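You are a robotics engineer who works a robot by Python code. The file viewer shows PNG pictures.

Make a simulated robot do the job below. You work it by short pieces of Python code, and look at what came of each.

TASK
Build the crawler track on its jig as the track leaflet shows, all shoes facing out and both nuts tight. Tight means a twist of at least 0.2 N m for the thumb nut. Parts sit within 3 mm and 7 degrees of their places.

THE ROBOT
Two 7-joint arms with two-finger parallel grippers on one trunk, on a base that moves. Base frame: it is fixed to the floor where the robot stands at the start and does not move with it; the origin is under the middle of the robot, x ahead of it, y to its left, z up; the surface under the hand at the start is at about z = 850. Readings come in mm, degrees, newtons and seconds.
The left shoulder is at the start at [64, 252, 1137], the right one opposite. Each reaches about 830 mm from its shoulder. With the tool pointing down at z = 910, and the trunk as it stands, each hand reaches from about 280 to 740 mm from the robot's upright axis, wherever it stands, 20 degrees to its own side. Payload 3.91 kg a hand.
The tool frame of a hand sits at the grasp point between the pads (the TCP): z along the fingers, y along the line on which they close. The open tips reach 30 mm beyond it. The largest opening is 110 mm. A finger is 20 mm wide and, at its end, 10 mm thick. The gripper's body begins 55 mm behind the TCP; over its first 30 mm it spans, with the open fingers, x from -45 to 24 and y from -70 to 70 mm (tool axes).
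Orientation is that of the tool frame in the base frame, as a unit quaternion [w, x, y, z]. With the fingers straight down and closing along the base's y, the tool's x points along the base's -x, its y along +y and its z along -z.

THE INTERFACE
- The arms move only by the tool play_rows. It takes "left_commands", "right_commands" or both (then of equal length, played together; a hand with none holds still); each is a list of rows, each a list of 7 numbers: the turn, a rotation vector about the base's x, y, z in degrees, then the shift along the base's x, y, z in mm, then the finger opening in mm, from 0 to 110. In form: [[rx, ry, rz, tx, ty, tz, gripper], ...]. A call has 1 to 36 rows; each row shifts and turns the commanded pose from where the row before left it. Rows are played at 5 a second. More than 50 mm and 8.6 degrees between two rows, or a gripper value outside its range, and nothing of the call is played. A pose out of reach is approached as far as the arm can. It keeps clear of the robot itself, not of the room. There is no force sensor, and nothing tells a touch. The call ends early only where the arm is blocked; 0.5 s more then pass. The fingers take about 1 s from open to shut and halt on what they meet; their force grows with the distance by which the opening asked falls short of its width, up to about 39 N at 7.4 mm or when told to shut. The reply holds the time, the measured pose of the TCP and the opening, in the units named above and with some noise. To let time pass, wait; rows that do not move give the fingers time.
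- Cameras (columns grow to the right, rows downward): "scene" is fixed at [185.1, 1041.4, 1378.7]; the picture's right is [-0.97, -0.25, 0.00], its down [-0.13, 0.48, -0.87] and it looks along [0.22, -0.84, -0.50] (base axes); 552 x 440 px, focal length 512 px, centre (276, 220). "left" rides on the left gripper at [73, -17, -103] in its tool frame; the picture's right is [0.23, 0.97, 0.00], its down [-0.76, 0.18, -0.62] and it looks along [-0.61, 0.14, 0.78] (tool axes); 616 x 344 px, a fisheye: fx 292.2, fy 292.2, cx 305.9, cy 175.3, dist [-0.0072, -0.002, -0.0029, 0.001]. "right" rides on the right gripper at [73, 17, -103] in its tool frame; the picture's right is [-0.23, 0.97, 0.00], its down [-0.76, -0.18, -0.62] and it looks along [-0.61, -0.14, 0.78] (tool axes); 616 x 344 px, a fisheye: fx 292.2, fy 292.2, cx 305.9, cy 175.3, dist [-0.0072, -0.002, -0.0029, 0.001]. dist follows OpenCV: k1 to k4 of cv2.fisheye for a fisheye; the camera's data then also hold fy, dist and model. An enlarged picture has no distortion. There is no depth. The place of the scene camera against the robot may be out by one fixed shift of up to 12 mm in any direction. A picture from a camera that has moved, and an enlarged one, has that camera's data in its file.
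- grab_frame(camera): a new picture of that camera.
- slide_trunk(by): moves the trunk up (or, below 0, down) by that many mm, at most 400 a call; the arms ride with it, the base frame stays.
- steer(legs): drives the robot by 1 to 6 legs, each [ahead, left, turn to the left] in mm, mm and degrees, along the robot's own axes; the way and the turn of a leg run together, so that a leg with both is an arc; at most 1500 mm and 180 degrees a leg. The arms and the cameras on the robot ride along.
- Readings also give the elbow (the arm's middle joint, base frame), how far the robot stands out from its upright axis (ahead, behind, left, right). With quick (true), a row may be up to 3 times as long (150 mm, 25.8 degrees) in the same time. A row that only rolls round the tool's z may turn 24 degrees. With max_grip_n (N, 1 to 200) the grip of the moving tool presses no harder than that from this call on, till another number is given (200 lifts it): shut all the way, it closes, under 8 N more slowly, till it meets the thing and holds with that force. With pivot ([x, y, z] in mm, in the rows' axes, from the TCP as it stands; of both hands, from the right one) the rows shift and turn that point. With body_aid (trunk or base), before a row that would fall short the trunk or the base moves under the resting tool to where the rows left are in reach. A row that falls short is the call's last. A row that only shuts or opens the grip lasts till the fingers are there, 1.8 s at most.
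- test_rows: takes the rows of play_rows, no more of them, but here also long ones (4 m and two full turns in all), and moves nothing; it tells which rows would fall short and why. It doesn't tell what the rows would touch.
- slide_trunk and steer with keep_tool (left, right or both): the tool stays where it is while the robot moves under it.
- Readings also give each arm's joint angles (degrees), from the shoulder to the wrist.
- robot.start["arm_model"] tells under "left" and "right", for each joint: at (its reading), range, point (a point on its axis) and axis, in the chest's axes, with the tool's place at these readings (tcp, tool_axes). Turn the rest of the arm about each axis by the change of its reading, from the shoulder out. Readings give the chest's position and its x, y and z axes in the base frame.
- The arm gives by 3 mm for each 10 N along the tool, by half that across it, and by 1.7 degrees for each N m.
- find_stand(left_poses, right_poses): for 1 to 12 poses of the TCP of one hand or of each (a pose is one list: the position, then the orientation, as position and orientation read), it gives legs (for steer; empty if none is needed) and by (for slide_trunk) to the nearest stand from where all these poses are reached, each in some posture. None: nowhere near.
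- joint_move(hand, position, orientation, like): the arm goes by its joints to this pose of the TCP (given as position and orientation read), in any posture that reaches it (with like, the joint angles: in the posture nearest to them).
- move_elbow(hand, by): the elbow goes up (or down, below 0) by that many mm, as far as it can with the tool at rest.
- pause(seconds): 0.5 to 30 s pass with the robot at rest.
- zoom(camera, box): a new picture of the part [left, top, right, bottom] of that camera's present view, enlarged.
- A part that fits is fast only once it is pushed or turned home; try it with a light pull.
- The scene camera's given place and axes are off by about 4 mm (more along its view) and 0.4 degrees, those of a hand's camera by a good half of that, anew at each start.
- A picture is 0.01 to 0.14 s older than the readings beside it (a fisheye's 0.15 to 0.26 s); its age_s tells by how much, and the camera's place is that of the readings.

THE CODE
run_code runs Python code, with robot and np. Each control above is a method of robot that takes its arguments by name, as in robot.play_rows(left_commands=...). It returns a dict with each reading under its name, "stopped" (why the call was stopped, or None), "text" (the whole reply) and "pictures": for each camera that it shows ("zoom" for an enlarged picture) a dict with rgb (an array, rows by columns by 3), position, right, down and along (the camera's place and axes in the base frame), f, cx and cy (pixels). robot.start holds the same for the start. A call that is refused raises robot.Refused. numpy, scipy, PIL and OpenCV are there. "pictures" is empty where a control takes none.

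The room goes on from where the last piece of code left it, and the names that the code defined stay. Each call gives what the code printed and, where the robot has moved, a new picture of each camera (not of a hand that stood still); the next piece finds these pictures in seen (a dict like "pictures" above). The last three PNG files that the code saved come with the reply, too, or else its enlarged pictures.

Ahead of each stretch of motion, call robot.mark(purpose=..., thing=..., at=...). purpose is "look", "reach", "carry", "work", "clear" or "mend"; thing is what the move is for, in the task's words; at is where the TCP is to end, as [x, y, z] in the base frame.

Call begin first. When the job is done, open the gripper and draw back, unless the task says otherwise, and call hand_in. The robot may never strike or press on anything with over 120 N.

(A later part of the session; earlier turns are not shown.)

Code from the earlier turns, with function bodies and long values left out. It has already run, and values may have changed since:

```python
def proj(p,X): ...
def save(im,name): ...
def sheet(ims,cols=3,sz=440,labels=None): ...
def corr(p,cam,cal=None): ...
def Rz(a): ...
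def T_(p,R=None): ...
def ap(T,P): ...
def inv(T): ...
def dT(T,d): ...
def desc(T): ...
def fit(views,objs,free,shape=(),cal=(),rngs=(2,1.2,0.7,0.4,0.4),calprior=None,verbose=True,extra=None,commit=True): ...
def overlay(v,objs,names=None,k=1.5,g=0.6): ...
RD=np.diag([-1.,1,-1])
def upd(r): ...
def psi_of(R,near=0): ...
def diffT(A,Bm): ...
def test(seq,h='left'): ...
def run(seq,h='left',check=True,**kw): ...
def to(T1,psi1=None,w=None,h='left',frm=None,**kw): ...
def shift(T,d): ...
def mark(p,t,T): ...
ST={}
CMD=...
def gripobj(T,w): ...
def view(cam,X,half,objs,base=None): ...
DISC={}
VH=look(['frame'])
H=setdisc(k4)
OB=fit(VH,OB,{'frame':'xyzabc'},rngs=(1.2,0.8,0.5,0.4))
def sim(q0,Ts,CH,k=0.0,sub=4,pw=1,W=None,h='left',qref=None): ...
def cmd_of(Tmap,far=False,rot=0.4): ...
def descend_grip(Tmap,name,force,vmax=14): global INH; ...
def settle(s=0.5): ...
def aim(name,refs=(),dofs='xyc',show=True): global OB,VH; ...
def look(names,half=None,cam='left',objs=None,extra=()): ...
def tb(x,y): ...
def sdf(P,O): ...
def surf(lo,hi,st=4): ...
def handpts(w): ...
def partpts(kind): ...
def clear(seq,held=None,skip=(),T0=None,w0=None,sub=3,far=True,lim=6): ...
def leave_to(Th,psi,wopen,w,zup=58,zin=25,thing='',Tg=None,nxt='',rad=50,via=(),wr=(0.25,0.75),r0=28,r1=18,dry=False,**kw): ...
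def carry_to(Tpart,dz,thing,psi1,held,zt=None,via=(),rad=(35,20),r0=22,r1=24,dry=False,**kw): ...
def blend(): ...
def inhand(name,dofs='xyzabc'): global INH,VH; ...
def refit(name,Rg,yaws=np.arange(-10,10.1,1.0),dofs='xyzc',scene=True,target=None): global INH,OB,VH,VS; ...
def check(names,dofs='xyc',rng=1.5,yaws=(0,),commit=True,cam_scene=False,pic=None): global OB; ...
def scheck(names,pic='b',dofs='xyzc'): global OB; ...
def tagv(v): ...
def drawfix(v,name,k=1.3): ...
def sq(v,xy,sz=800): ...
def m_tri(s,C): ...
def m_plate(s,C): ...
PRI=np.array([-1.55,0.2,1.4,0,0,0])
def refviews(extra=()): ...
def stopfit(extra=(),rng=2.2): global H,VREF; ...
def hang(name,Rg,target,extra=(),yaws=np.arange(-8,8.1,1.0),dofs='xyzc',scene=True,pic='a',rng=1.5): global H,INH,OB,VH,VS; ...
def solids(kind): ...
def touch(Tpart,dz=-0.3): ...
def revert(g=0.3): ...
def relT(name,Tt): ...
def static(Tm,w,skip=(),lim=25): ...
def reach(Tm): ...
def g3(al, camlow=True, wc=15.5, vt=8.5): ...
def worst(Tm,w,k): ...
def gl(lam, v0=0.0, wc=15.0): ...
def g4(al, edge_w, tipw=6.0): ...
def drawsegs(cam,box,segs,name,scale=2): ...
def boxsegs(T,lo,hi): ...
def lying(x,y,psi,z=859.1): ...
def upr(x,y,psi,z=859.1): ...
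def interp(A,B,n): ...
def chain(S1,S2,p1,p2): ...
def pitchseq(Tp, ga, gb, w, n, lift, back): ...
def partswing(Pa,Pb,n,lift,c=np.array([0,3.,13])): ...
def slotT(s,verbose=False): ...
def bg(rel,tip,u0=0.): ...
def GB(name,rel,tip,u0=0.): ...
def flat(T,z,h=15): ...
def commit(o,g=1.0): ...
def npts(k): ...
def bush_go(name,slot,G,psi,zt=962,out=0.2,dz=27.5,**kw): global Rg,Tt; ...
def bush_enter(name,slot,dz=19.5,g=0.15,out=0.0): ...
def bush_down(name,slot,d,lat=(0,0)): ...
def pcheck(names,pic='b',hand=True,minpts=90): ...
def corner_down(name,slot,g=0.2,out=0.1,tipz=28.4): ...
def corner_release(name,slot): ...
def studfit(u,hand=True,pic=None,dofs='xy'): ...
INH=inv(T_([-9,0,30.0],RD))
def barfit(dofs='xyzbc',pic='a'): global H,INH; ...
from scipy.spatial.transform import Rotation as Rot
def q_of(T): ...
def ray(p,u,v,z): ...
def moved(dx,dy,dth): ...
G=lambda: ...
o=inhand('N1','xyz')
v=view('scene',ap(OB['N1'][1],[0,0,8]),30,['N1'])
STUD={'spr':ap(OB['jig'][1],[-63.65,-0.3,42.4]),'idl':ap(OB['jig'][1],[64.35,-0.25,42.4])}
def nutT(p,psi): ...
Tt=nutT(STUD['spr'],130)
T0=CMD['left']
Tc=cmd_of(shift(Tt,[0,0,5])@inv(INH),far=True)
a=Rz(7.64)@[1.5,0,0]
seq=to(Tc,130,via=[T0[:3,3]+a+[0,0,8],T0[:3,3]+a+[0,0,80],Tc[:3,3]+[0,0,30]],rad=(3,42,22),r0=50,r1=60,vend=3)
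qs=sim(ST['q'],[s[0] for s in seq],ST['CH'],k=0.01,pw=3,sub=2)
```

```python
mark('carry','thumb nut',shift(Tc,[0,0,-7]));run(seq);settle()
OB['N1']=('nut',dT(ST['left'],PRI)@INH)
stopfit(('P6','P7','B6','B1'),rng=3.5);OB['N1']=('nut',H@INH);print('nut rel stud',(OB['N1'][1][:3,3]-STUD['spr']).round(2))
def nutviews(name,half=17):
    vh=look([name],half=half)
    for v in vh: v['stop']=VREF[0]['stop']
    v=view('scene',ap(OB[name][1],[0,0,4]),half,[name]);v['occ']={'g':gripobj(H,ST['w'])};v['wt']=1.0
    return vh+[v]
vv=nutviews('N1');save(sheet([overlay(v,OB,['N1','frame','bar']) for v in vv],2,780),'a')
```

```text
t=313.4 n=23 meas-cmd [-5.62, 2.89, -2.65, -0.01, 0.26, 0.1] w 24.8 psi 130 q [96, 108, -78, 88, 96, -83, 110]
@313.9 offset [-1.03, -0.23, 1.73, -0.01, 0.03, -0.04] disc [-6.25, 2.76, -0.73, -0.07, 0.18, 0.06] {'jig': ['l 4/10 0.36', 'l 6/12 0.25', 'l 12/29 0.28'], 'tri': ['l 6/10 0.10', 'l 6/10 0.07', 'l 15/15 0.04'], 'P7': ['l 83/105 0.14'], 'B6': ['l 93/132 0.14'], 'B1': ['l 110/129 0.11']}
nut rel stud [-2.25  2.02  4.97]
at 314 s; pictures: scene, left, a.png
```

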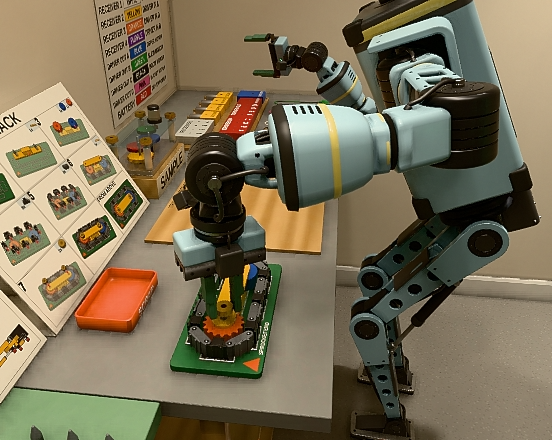

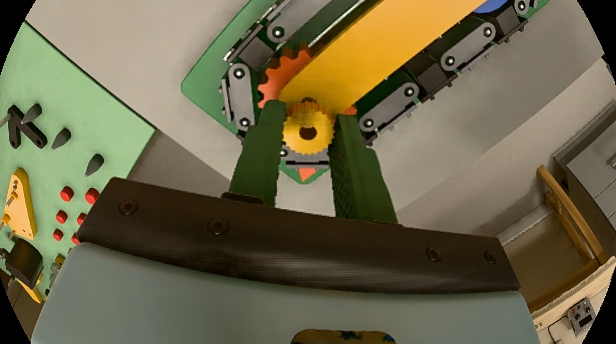

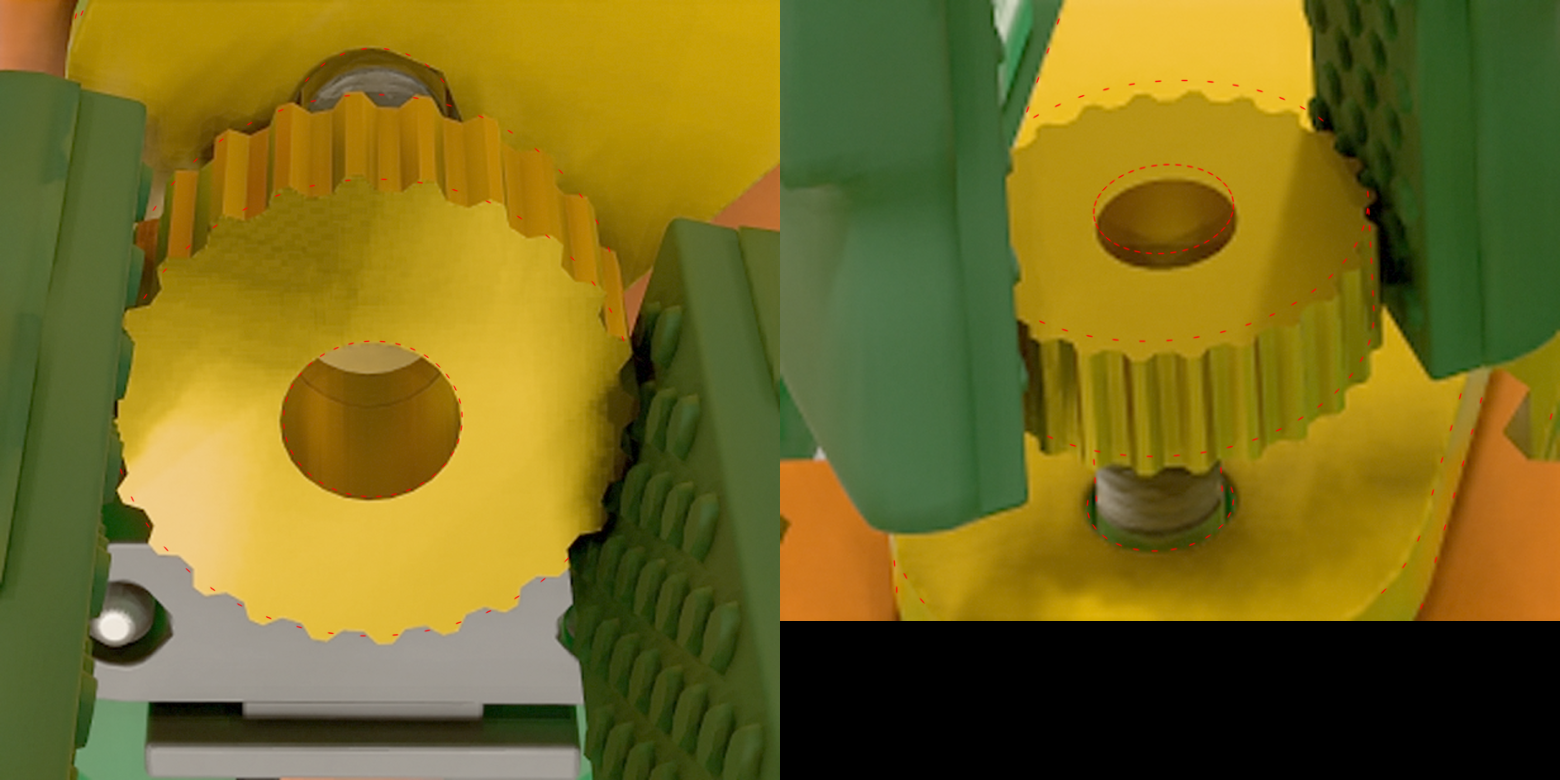

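```python
def nutfit(name,stud,dofs='xyz',pic='a',held=True,rngs=(1.2,0.8,0.5,0.35)):
    global INH
    if held: OB[name]=('nut',H@INH)
    vv=nutviews(name);o=fit(vv,OB,{name:dofs},rngs=rngs,verbose=False);OB[name]=o[name];I=inv(H)@OB[name][1]
    if held: INH=I
    print('nut rel stud top',(OB[name][1][:3,3]-STUD[stud]).round(2),'up',OB[name][1][:3,2].round(3),'| in hand',I[:3,3].round(2),fit.info)
    if pic: save(sheet([overlay(v,OB,[name,'frame','bar']) for v in vv],2,640),pic)
    return vv
vv=nutfit('N1','spr');I0=INH.copy();vv=nutfit('N1','spr','xyzab');INH=I0
```

```text
nut rel stud top [-2.63  2.47  4.21] up [0. 0. 1.] | in hand [ 0.02 -0.11 32.66] {'N1': ['l 63/90 0.11', 's 66/91 0.14']}
nut rel stud top [-3.11  2.39  4.27] up [0.04 0.01 1.  ] | in hand [-0.23  0.32 32.61] {'N1': ['l 62/91 0.08', 's 79/91 0.10']}
at 314 s; pictures: a.png
```

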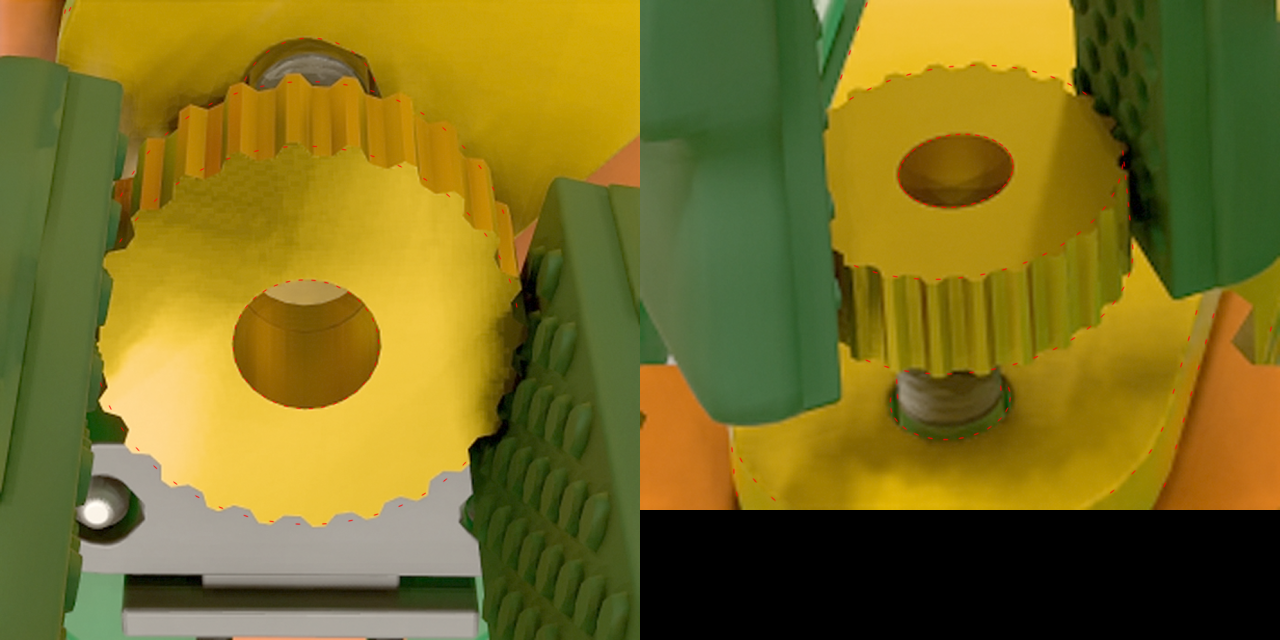

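```python
def nutmove(d,n=2):
    Tc=CMD['left'];d=np.array(d,float)
    run([(shift(Tc,d*np.array([min(1,1.4*s),min(1,1.4*s),s])),CMD['w_left']) for s in np.arange(1,n+1)/n],check=False);settle()
OB['N1']=('nut',H@INH);e=OB['N1'][1][:3,3]-STUD['spr']
nutmove([-0.85*e[0],-0.85*e[1],1.0-e[2]])
stopfit(('P7','B6','B1'));vv=nutfit('N1','spr')
```

```text
t=314.7 n=2 meas-cmd [-4.06, 2.89, -2.24, -0.06, 0.15, 0.1] w 24.8 psi 130 q [96, 108, -78, 88, 96, -82, 111]
@315.2 offset [-1.97, 0.06, 1.48, -0.01, 0.05, -0.04] disc [-6.12, 2.95, -0.95, -0.06, 0.2, 0.06] {'jig': ['l 3/9 0.33', 'l 7/13 0.21', 'l 12/27 0.28'], 'tri': ['l 12/14 0.06'], 'P7': ['l 77/103 0.11'], 'B6': ['l 101/139 0.15'], 'B1': ['l 110/125 0.12']}
nut rel stud top [-0.36  0.54  0.78] up [0. 0. 1.] | in hand [-0.02 -0.03 32.65] {'N1': ['l 74/104 0.10', 's 73/91 0.16']}
at 315 s; pictures: scene, left, a.png
```

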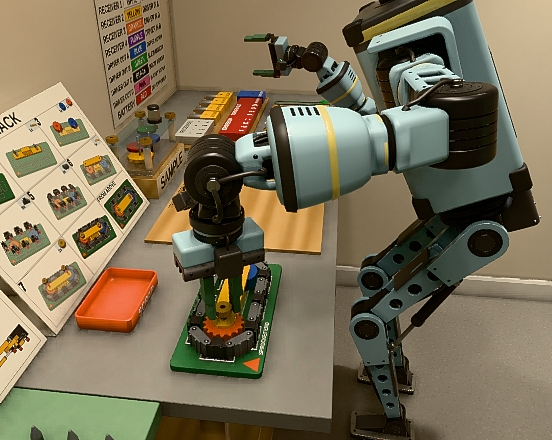

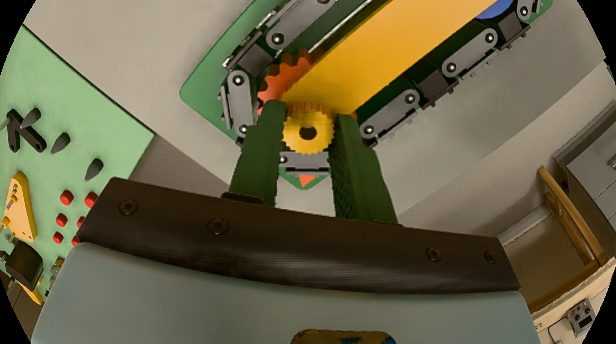

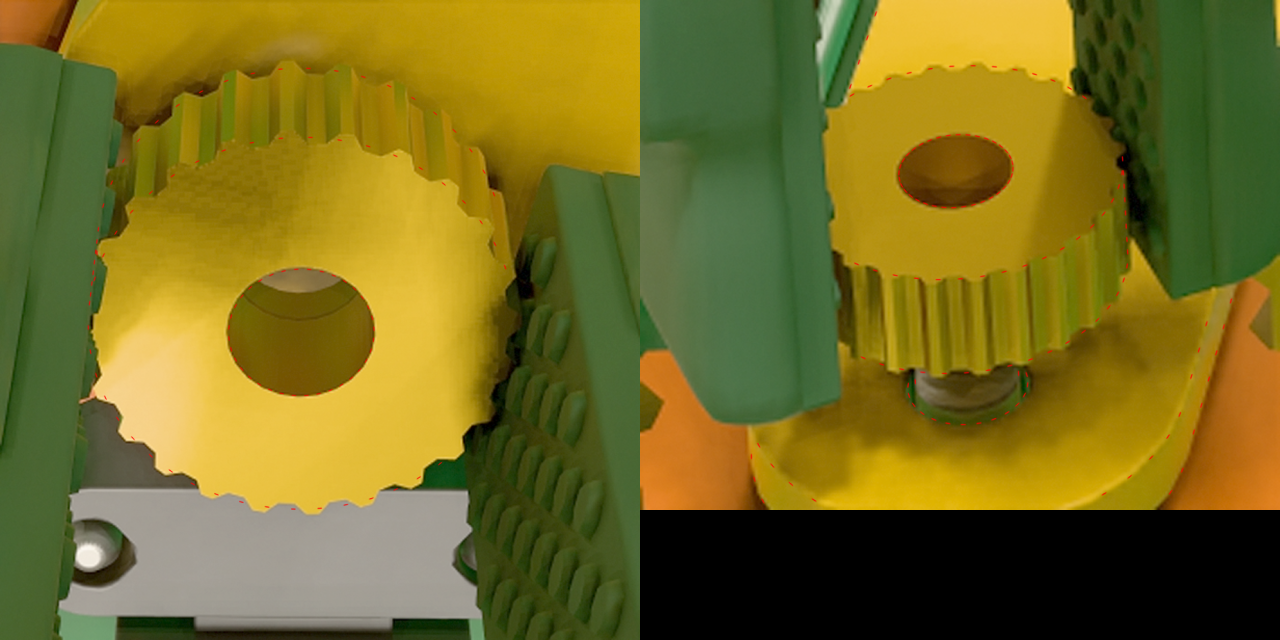

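```python
e=OB['N1'][1][:3,3]-STUD['spr']
Tc=CMD['left'];run([(shift(Tc,[-0.9*e[0],-0.9*e[1],-d]),0.) for d in (1.2,2.8,4.3)],check=False);settle()
stopfit(('P7','B6','B1'));vv=nutfit('N1','spr',rngs=(2,1.2,0.8,0.5,0.35))
```

```text
t=316.0 n=3 meas-cmd [-4.38, 4.28, -1.44, -0.06, 0.15, 0.1] w 24.8 psi 130 q [96, 108, -79, 88, 96, -82, 111]
@316.5 offset [-1.87, -1.54, 1.43, -0.05, 0.04, -0.08] disc [-6.24, 2.74, -0.0, 0.1, 0.09, 0.01] {'jig': ['l 4/8 0.25', 'l 10/14 0.18', 'l 13/26 0.24', 'l 5/6 0.15'], 'tri': ['l 13/13 0.03'], 'P7': ['l 75/103 0.17'], 'B6': ['l 93/141 0.15'], 'B1': ['l 104/125 0.13']}
nut rel stud top [-0.1  -0.06 -2.61] up [ 0. -0.  1.] | in hand [-0.02 -0.03 32.69] {'N1': ['l 65/101 0.11', 's 79/91 0.14']}
at 317 s; pictures: scene, left, a.png
```

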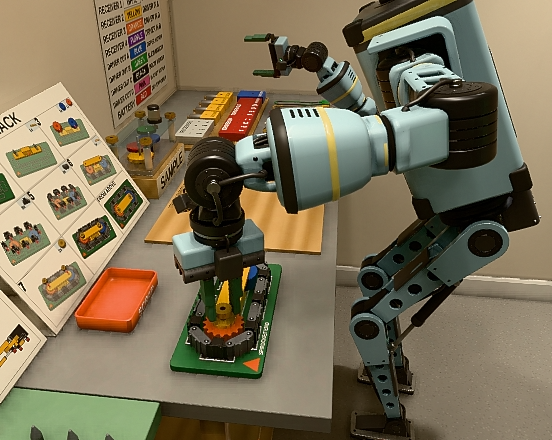

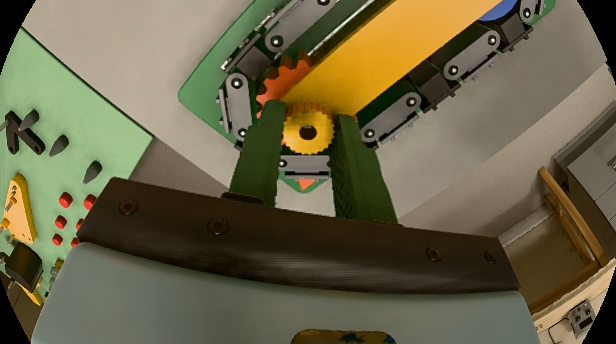

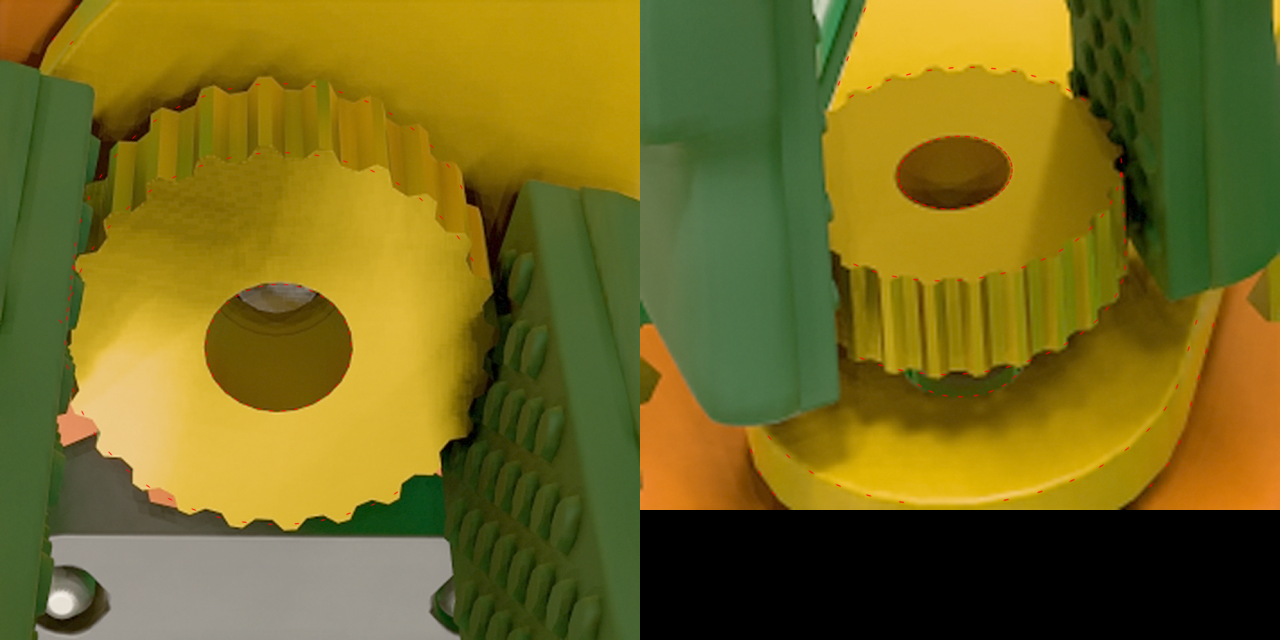

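```python
def rolls(total,vmax=23.5,ramp=(9,17)):
    a=abs(total);r=list(ramp);rest=a-2*sum(r)
    if rest<0: n=max(1,int(np.ceil(a/9)));st=[a/n]*n
    else:
        n=int(np.ceil(rest/vmax));st=r+([rest/n]*n if n else [])+r[::-1]
    return np.sign(total)*np.array(st)
def playroll(steps,dz=None,dxy=None,w=None,pre=(),post=(),**kw):
    """turn about the upright through the TCP; dz, dxy: shift of each row"""
    w=CMD['w_left'] if w is None else w;n=len(steps)
    dz=np.zeros(n) if dz is None else dz;dxy=np.zeros((n,2)) if dxy is None else dxy
    rows=[list(map(float,r)) for r in pre]+[[0.,0.,float(s),float(x[0]),float(x[1]),float(z_),float(w)] for s,x,z_ in zip(steps,dxy,dz)]+[list(map(float,r)) for r in post]
    r=robot.play_rows(left_commands=rows,**kw);upd(r)
    for x in rows:
        T=CMD['left'];CMD['left']=T_(T[:3,3]+x[3:6],Rot.from_rotvec(x[:3],degrees=True).as_matrix()@T[:3,:3]);CMD['psi_left']+=x[2];CMD['w_left']=x[6]
    print('t',r['t'],'stopped',r['stopped'],'meas-cmd',diffT(ST['left'],CMD['left']).round(2).tolist(),'w',ST['w'],'psi %.0f'%CMD['psi_left'],'q',ST['q'].tolist())
    assert not r['stopped'],r['text']
    return r
mark('work','thumb nut',shift(CMD['left'],[0,0,-2]))
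st=rolls(-262,20);dz=st/360*1.25;dz[:2]-=0.45
playroll(st,dz);settle()
stopfit(('P5','B5','B7'));vv=nutfit('N1','spr',rngs=(2,1.2,0.8,0.5,0.35))
```

```text
t 319.9 stopped None meas-cmd [-4.78, 1.98, -0.73, 0.0, 0.0, 0.16] w 24.8 psi -132 q [99.6, 107.6, -80.7, 88.5, 95.5, -82.8, -151.0]
@320.4 offset [-1.33, 0.34, 1.36, 0.02, 0.09, -0.03] disc [-6.1, 2.32, 0.63, 0.02, 0.09, 0.03] {'jig': ['l 4/22 0.52', 'l 10/16 0.20', 'l 3/23 0.52'], 'tri': ['l 21/21 0.19', 'l 42/42 0.09'], 'P5': ['l 111/139 0.09'], 'B5': ['l 96/141 0.17'], 'B7': ['l 141/160 0.11']}
nut rel stud top [ 0.31 -0.03 -2.75] up [ 0. -0.  1.] | in hand [ 0.58 -0.16 31.66] {'N1': ['l 72/96 0.12', 's 29/38 0.11']}
at 320 s; pictures: scene, left, a.png
```

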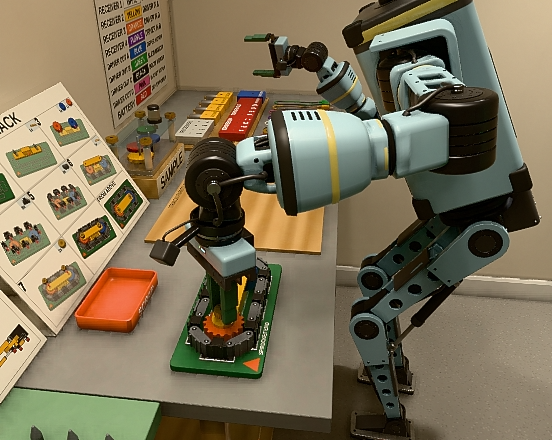

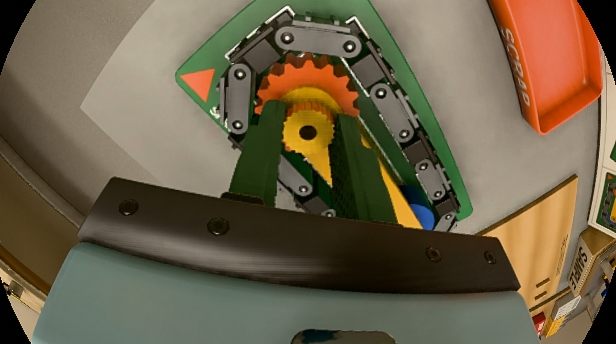

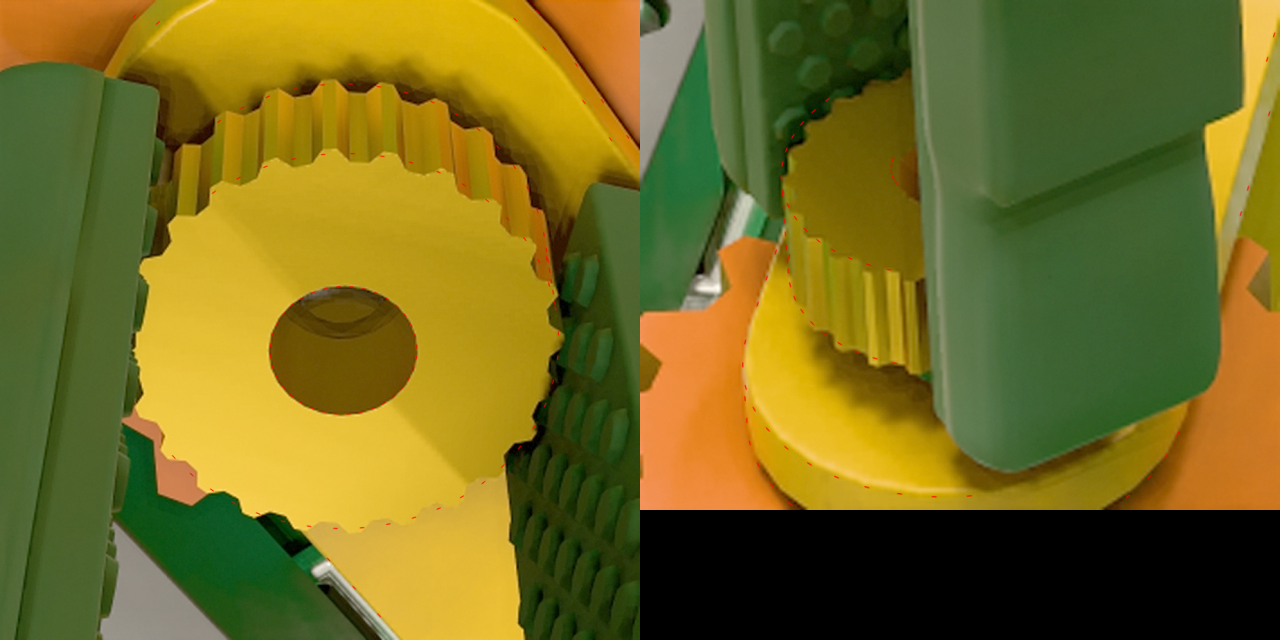

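```python
def back(psi_to,w=31.,dz=0.,dxy=(0,0)):
    st=rolls(psi_to-CMD['psi_left']);f=st/st.sum()
    return playroll(st,f*dz,np.outer(f,dxy),w=w,pre=[[0,0,0,0,0,0,w]])
def nutz(name,stud,refs,pic='a',dofs='z',z0=None):
    stopfit(refs);p=STUD[stud].copy();p[2]=OB[name][1][2,3] if z0 is None else STUD[stud][2]+z0;OB[name]=('nut',T_(p,np.eye(3)))
    vv=nutfit(name,stud,dofs,pic=pic,held=False,rngs=(1.5,1.0,0.7,0.5,0.35))
    print('tool axis rel stud',(ap(H,[0,0,26])-STUD[stud])[:2].round(2),'tips over bar %.1f'%(ap(H,[0,0,30])[2]-OB['bar'][1][2,3]-5.55));return vv
back(177,dz=1.0);settle()
vv=nutz('N1','spr',('P1','B6','B7','P6'),z0=-3.6)
```

```text
t 324.3 stopped None meas-cmd [-4.48, 2.68, -2.33, -0.22, 0.24, 0.36] w 31.8 psi 177 q [95.7, 107.6, -78.4, 88.3, 96.7, -81.5, 158.1]
@324.8 offset [-1.87, -0.13, 1.76, -0.02, 0.05, -0.02] disc [-6.35, 2.75, -0.87, -0.14, 0.16, 0.23] {'jig': ['l 3/12 0.45', 'l 2/27 0.37', 'l 3/26 0.43', 'l 1/20 0.29'], 'P1': ['l 105/137 0.12'], 'B6': ['l 101/161 0.20'], 'B7': ['l 149/177 0.12'], 'P6': ['l 68/117 0.20']}
nut rel stud top [ 0.    0.   -2.89] up [0. 0. 1.] | in hand [ 0.23 -0.23 31.3 ] {'N1': ['l 88/121 0.14', 's 31/44 0.08']}
tool axis rel stud [-0.23 -0.21] tips over bar 7.2
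at 325 s; pictures: scene, left, a.png
```

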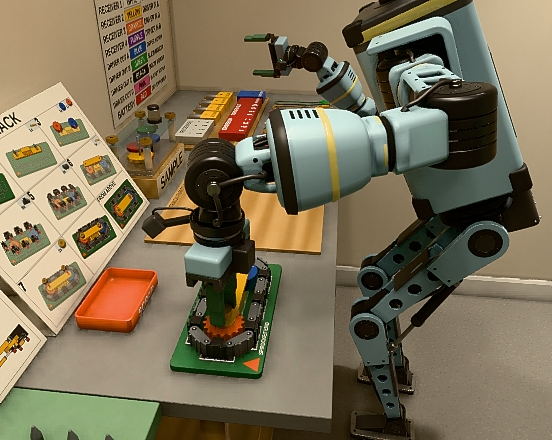

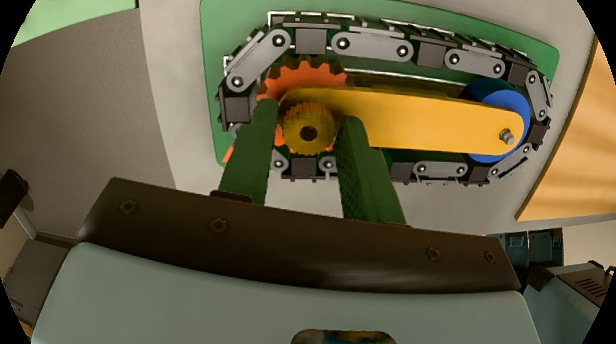

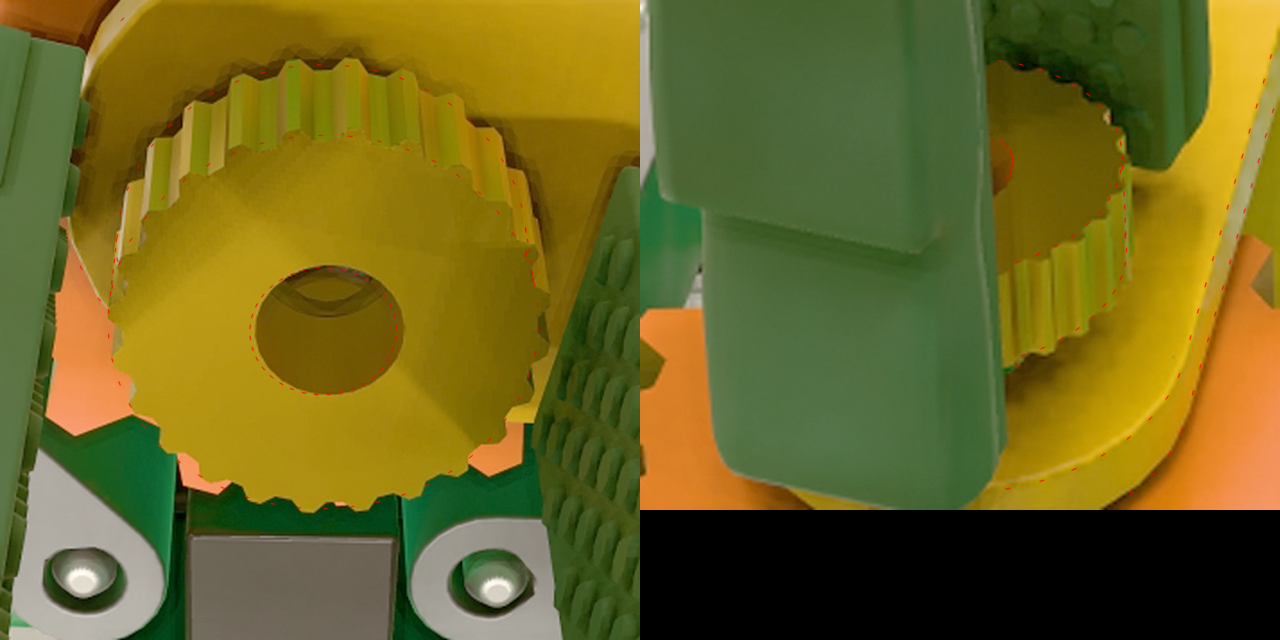

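```python
def stroke(psi_to,feed,bias=0.6,force=20,vmax=23.5):
    st=rolls(psi_to-CMD['psi_left'],vmax);dz=st/abs(st.sum())*feed;dz[:2]-=bias/2
    return playroll(st,dz,w=0.,pre=[[0,0,0,0,0,0,0.]],max_grip_n=force)
stroke(-139,1.1,0.7);settle()
vv=nutz('N1','spr',('P5','B5','B7'),z0=-3.8)
```

```text
t 328.8 stopped None meas-cmd [-4.28, 2.48, -1.43, 0.0, 0.0, -0.04] w 25.3 psi -139 q [103.1, 107.1, -84.3, 88.4, 94.2, -82.9, -157.9]
@329.3 offset [-1.6, 0.23, 0.84, -0.0, 0.06, -0.07] disc [-5.88, 2.72, -0.59, -0.0, 0.06, -0.1] {'jig': ['l 2/23 0.45', 'l 5/15 0.47', 'l 0/17 0.45'], 'tri': ['l 22/22 0.16', 'l 42/42 0.04'], 'P5': ['l 110/144 0.08'], 'B5': ['l 70/120 0.19'], 'B7': ['l 154/161 0.13']}
nut rel stud top [ 0.    0.   -4.87] up [0. 0. 1.] | in hand [-0.09 -0.32 31.76] {'N1': ['l 61/97 0.15', 's 19/31 0.16']}
tool axis rel stud [ 0.28 -0.18] tips over bar 5.7
at 329 s; pictures: scene, left, a.png
```

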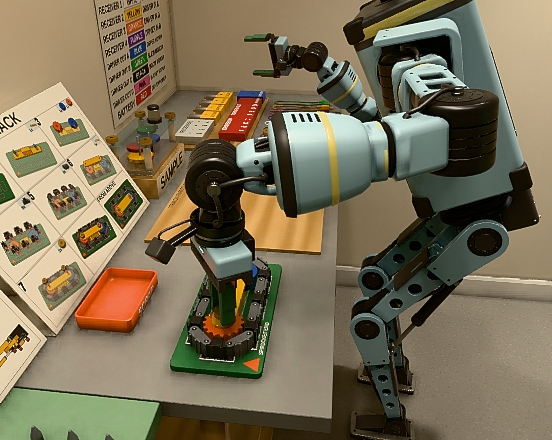

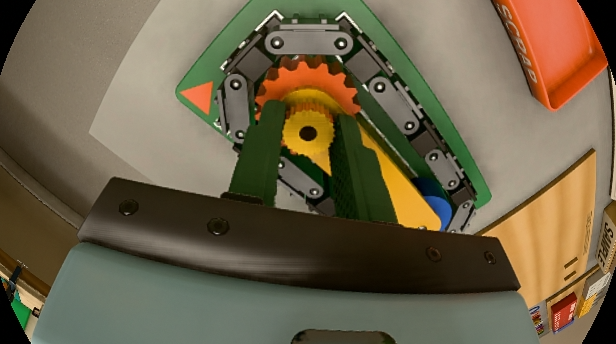

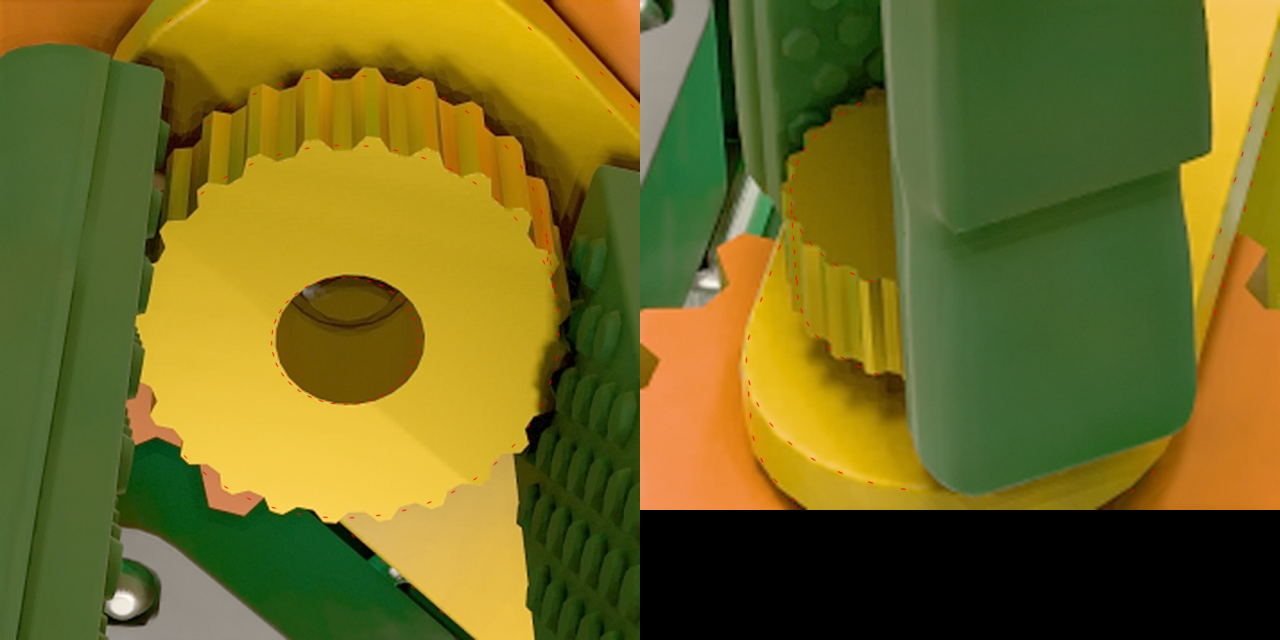

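```python
back(177,dz=0.9);settle()
vv=nutz('N1','spr',('P1','B6','B7','P6'),z0=-4.5,dofs='xyz')
```

```text
t 333.2 stopped None meas-cmd [-3.98, 2.08, -2.13, -0.23, 0.12, 0.14] w 30.9 psi 177 q [94.9, 107.8, -78.1, 88.5, 97.1, -81.1, 157.9]
@333.7 offset [-1.41, -0.0, 1.12, -0.01, 0.06, 0.01] disc [-5.69, 2.18, -1.11, -0.24, 0.18, 0.04] {'jig': ['l 3/14 0.53', 'l 1/28 0.44', 'l 3/28 0.48', 'l 0/20 0.37'], 'P1': ['l 108/139 0.14'], 'B6': ['l 117/161 0.17'], 'B7': ['l 146/176 0.11'], 'P6': ['l 73/118 0.20']}
nut rel stud top [ 0.36 -0.04 -4.26] up [0. 0. 1.] | in hand [-0.09 -0.81 31.53] {'N1': ['l 84/121 0.14', 's 40/44 0.07']}
tool axis rel stud [ 0.42 -0.83] tips over bar 6.1
at 334 s; pictures: scene, left, a.png
```

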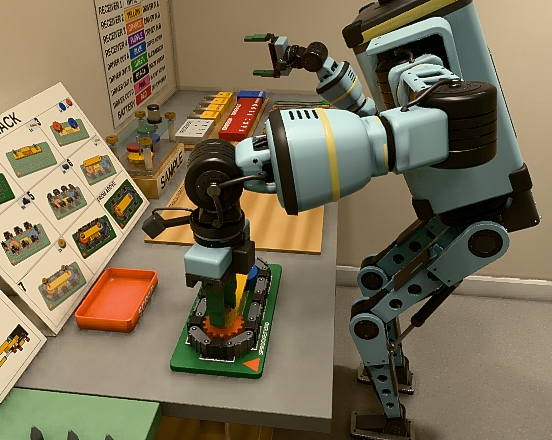

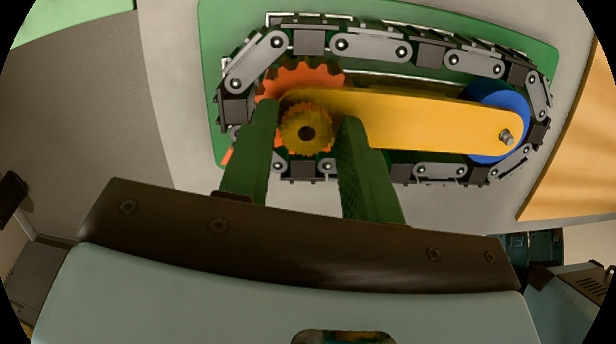

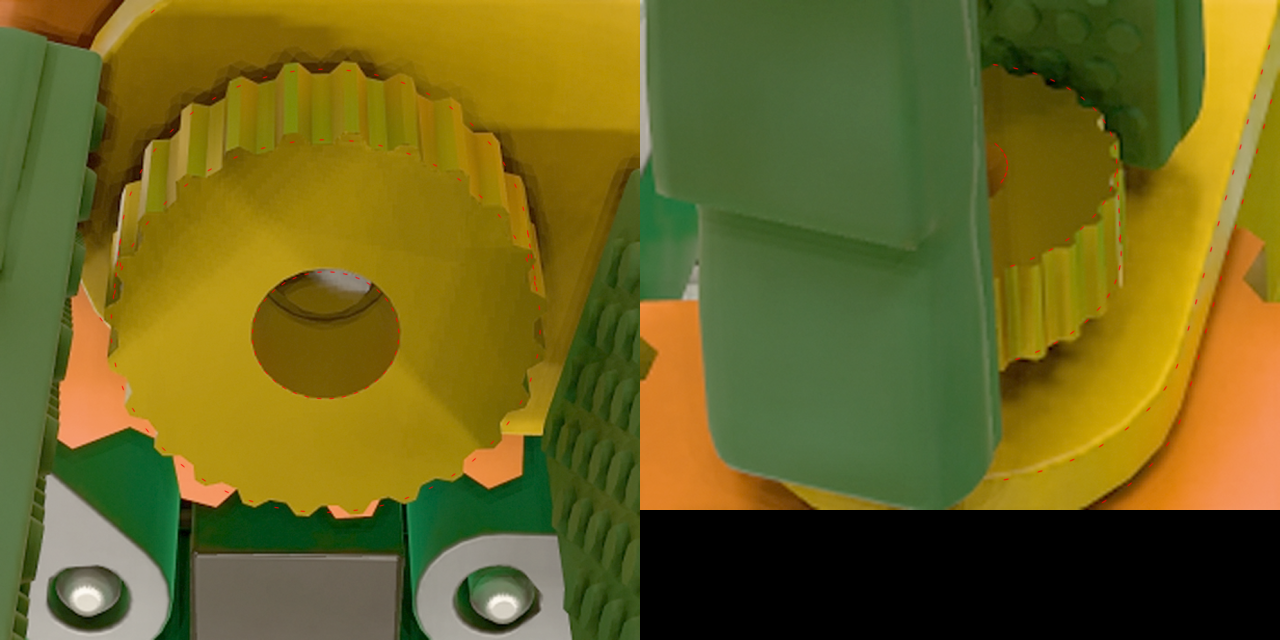

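```python
def stroke(psi_to,feed,bias=0.6,force=20,vmax=23.5,dxy=(0,0)):
    st=rolls(psi_to-CMD['psi_left'],vmax);dz=st/abs(st.sum())*feed;dz[:2]-=bias/2
    pre=([[0,0,0,dxy[0],dxy[1],0,CMD['w_left']]] if np.hypot(*dxy)>0.35 else [])+[[0,0,0,0,0,0,0.]]
    return playroll(st,dz,w=0.,pre=pre,max_grip_n=force)
def err(name,stud):
    c=0.5*(OB[name][1][:3,3]+STUD[stud]);e=(ap(H,[0,0,26])-c)[:2];return -0.75*e,(inv(H)@OB[name][1])[2,3]
REF=('P1','B6','B7','P6')
for i in range(2):
    dxy,zin=err('N1','spr');z0=OB['N1'][1][2,3]-STUD['spr'][2]
    stroke(-139,1.2,0.6,dxy=dxy);back(177,dz=0.6+0.6*(32.2-zin));settle()
    vv=nutz('N1','spr',REF,z0=z0-1.2,dofs='xyz',pic='ab'[i])
```

```text
t 337.9 stopped None meas-cmd [-5.2, 2.28, -2.33, -0.15, 0.07, 0.11] w 24.9 psi -139 q [102.1, 107.1, -83.9, 88.1, 94.7, -82.4, -158.1]
t 341.9 stopped None meas-cmd [-3.9, 2.48, -2.13, -0.23, -0.11, 0.48] w 30.8 psi 177 q [93.1, 107.7, -77.0, 88.2, 97.7, -80.4, 157.8]
@342.4 offset [-1.23, 0.38, 1.25, -0.01, 0.05, -0.02] disc [-5.13, 2.85, -0.88, -0.23, 0.17, 0.24] {'jig': ['l 3/11 0.44', 'l 2/27 0.55', 'l 3/25 0.52', 'l 1/20 0.58'], 'P1': ['l 104/142 0.15'], 'B6': ['l 128/161 0.17'], 'B7': ['l 137/170 0.13'], 'P6': ['l 80/117 0.18']}
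nut rel stud top [ 0.13  0.33 -5.66] up [0. 0. 1.] | in hand [-0.65  0.14 32.36] {'N1': ['l 87/121 0.16', 's 32/47 0.15']}
tool axis rel stud [0.8  0.46] tips over bar 5.5
t 347.1 stopped None meas-cmd [-3.24, 2.3, -2.13, -0.15, 0.07, -0.04] w 25.0 psi -139 q [103.5, 107.1, -85.0, 88.3, 94.3, -82.7, -158.1]
t 351.2 stopped None meas-cmd [-5.24, 1.8, -3.73, -0.23, 0.01, 0.48] w 31.1 psi 177 q [97.1, 107.4, -81.0, 88.5, 96.2, -80.5, 158.3]
@351.7 offset [-0.94, 0.13, 1.79, -0.02, 0.05, 0.01] disc [-6.28, 1.93, -1.54, -0.14, 0.05, 0.15] {'jig': ['l 3/13 0.44', 'l 14/27 0.23', 'l 8/27 0.33', 'l 16/20 0.11'], 'P1': ['l 108/135 0.13'], 'B6': ['l 86/161 0.23'], 'B7': ['l 147/177 0.12'], 'P6': ['l 68/117 0.17']}
nut rel stud top [-0.19 -0.15 -6.53] up [0. 0. 1.] | in hand [ 0.64 -0.53 31.27] {'N1': ['l 88/121 0.13', 's 31/38 0.11']}
tool axis rel stud [-0.85 -0.64] tips over bar 3.5
at 352 s; pictures: scene, a.png, b.png
```

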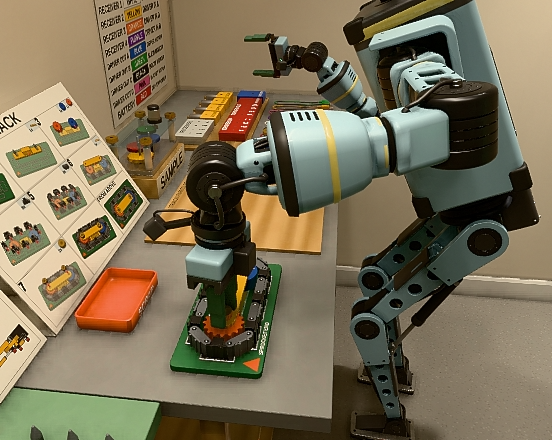

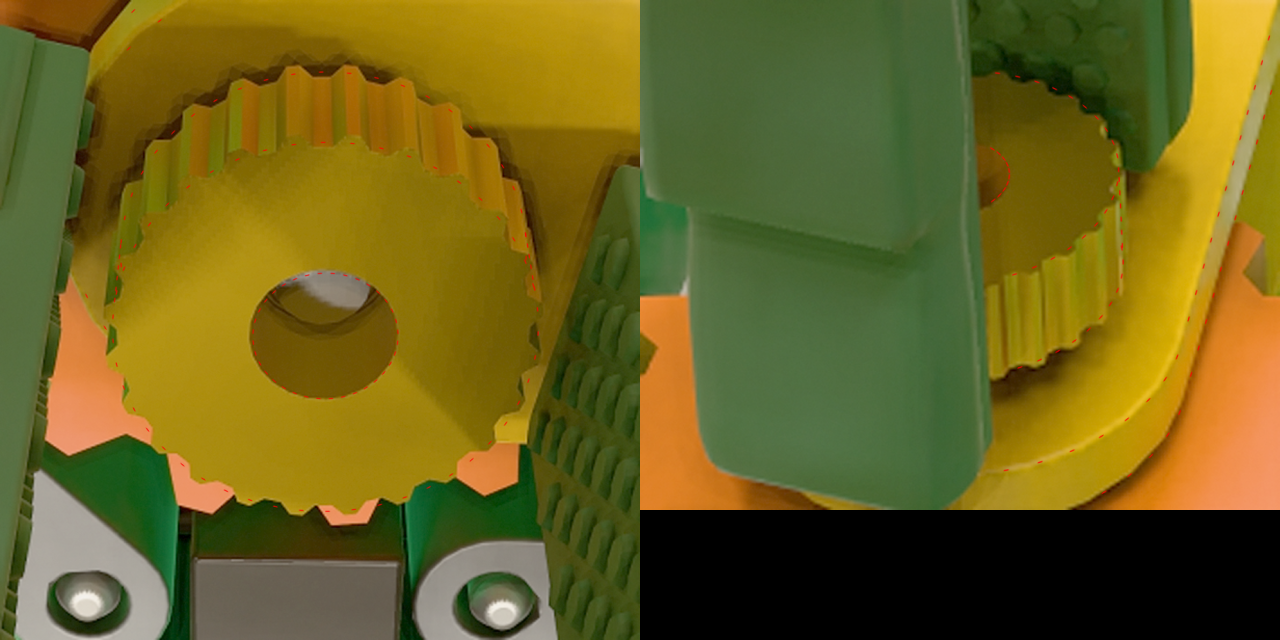

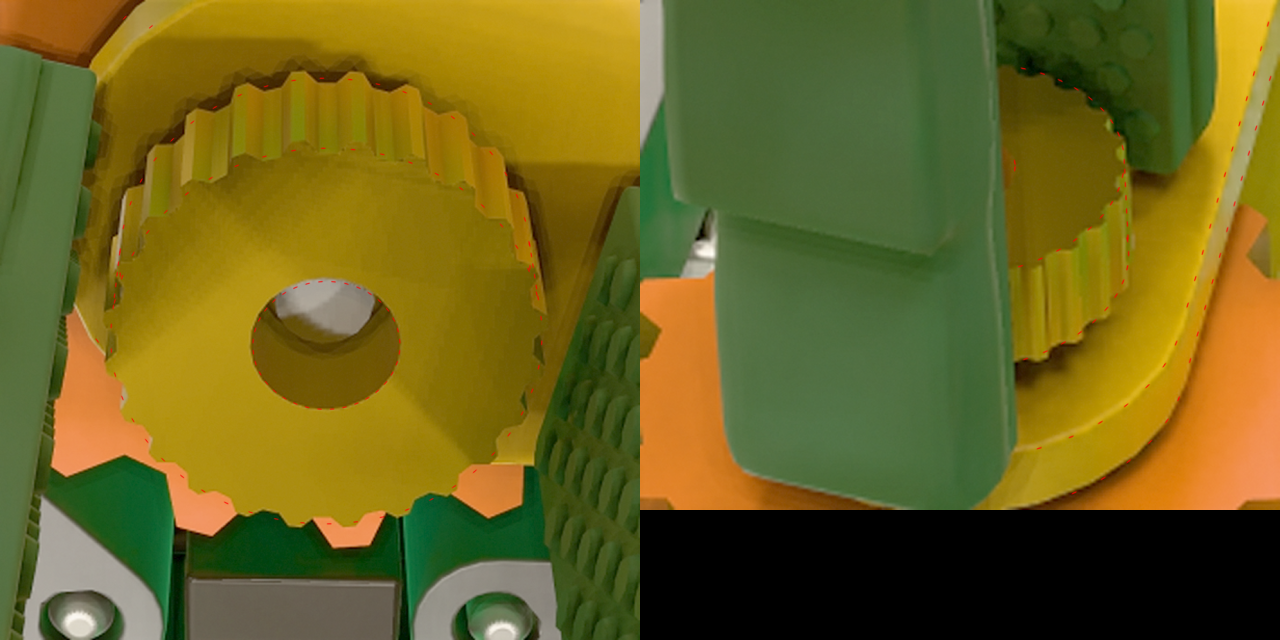

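```python
from scipy.ndimage import map_coordinates
def knurl(name,N=24,ns=False):
    """angle of the knurl in the map, modulo one tooth, from the side of the nut that faces the hand camera"""
    v=look([name],half=17)[0];c=corr(v['pic'],'left');Tm=ST['left']@inv(H);g=v['pic']['rgb'].astype(float).sum(2)
    psi=psi_of(H[:3,:3],CMD['psi_left'])[0];cam=ap(H,[73,-17,-103])-OB[name][1][:3,3];a0=np.degrees(np.arctan2(cam[1],cam[0]))
    a=np.linspace(-45,45,361);s=0
    for z_ in (5,6.5,8,9.5):
        P=OB[name][1][:3,3]+np.stack([12.6*np.cos(np.radians(a0+a)),12.6*np.sin(np.radians(a0+a)),a*0+z_],1);uv=proj(c,ap(Tm,P));s=s+map_coordinates(g,[uv[:,1],uv[:,0]],order=1)
    s=s/np.polyval(np.polyfit(a,s,3),a)-1;w=np.hanning(len(a))
    if ns: print({n:round(abs((s*w*np.exp(-1j*np.radians(a)*n)).sum()),1) for n in range(20,31)})
    # top rim silhouette, far side
    b=np.linspace(135,225,361);P=OB[name][1][:3,3]+np.stack([12.6*np.cos(np.radians(a0+b)),12.6*np.sin(np.radians(a0+b)),b*0+12],1);uv=proj(c,ap(Tm,P))
    F=(s*w*np.exp(-1j*np.radians(a+a0)*N)).sum();ph=(-np.degrees(np.angle(F))/N)%(360/N)
    return round(ph,2),round((ph-psi)%(360/N),2),round(abs(F),1)
print(knurl('N1',ns=True))
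```

```text
{20: np.float64(3.0), 21: np.float64(4.0), 22: np.float64(5.4), 23: np.float64(6.6), 24: np.float64(7.3), 25: np.float64(7.3), 26: np.float64(6.8), 27: np.float64(5.7), 28: np.float64(4.4), 29: np.float64(3.1), 30: np.float64(2.0)}
(np.float64(0.45), np.float64(3.3), np.float64(7.3))
at 352 s; pictures: 2339_zoom.png
```

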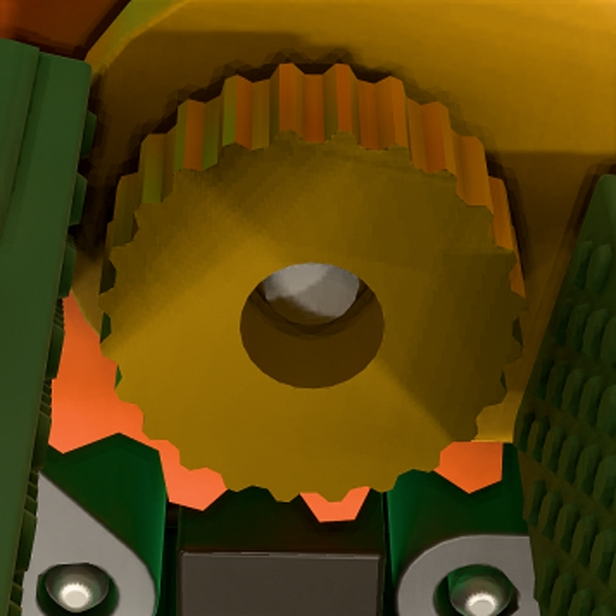

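```python
def err(name,stud):
    c=0.5*(OB[name][1][:3,3]+STUD[stud]);e=(ap(H,[0,0,26])-c)[:2];return -0.45*e,(inv(H)@OB[name][1])[2,3]
def cycle(name,stud,hi,lo,force,feed=1.15,bias=0.3,pic='a',refs=None):
    dxy,zin=err(name,stud);z0=OB[name][1][2,3]-STUD[stud][2]
    stroke(lo,feed,bias,force=force,dxy=dxy);back(hi,dz=bias+0.6*(32.2-zin));settle()
    nutz(name,stud,refs or REF,z0=z0-feed,dofs='xyz',pic=pic);print('knurl',knurl(name))
cycle('N1','spr',177,-139,7)
```

```text
t 356.0 stopped None meas-cmd [-5.78, 1.74, -2.58, -0.17, -0.19, 0.11] w 25.3 psi -139 q [100.1, 107.8, -81.8, 88.7, 95.5, -81.8, -158.0]
t 360.0 stopped None meas-cmd [-4.78, 2.14, -3.74, -0.34, 0.01, 0.25] w 31.4 psi 177 q [94.4, 107.5, -78.9, 88.1, 97.3, -80.0, 157.8]
@360.5 offset [-0.94, 0.6, 1.57, -0.0, 0.04, 0.0] disc [-5.72, 2.64, -2.18, -0.35, 0.05, 0.14] {'jig': ['l 3/12 0.47', 'l 2/27 0.52', 'l 3/26 0.50', 'l 1/20 0.55'], 'P1': ['l 108/142 0.14'], 'B6': ['l 121/161 0.19'], 'B7': ['l 145/170 0.13'], 'P6': ['l 68/116 0.19']}
nut rel stud top [-0.28  0.36 -7.73] up [0. 0. 1.] | in hand [-0.34 -0.14 31.25] {'N1': ['l 73/121 0.14', 's 32/46 0.14']}
tool axis rel stud [0.05 0.23] tips over bar 2.3
knurl (np.float64(10.7), np.float64(13.56), np.float64(4.0))
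at 360 s; pictures: scene, a.png
```

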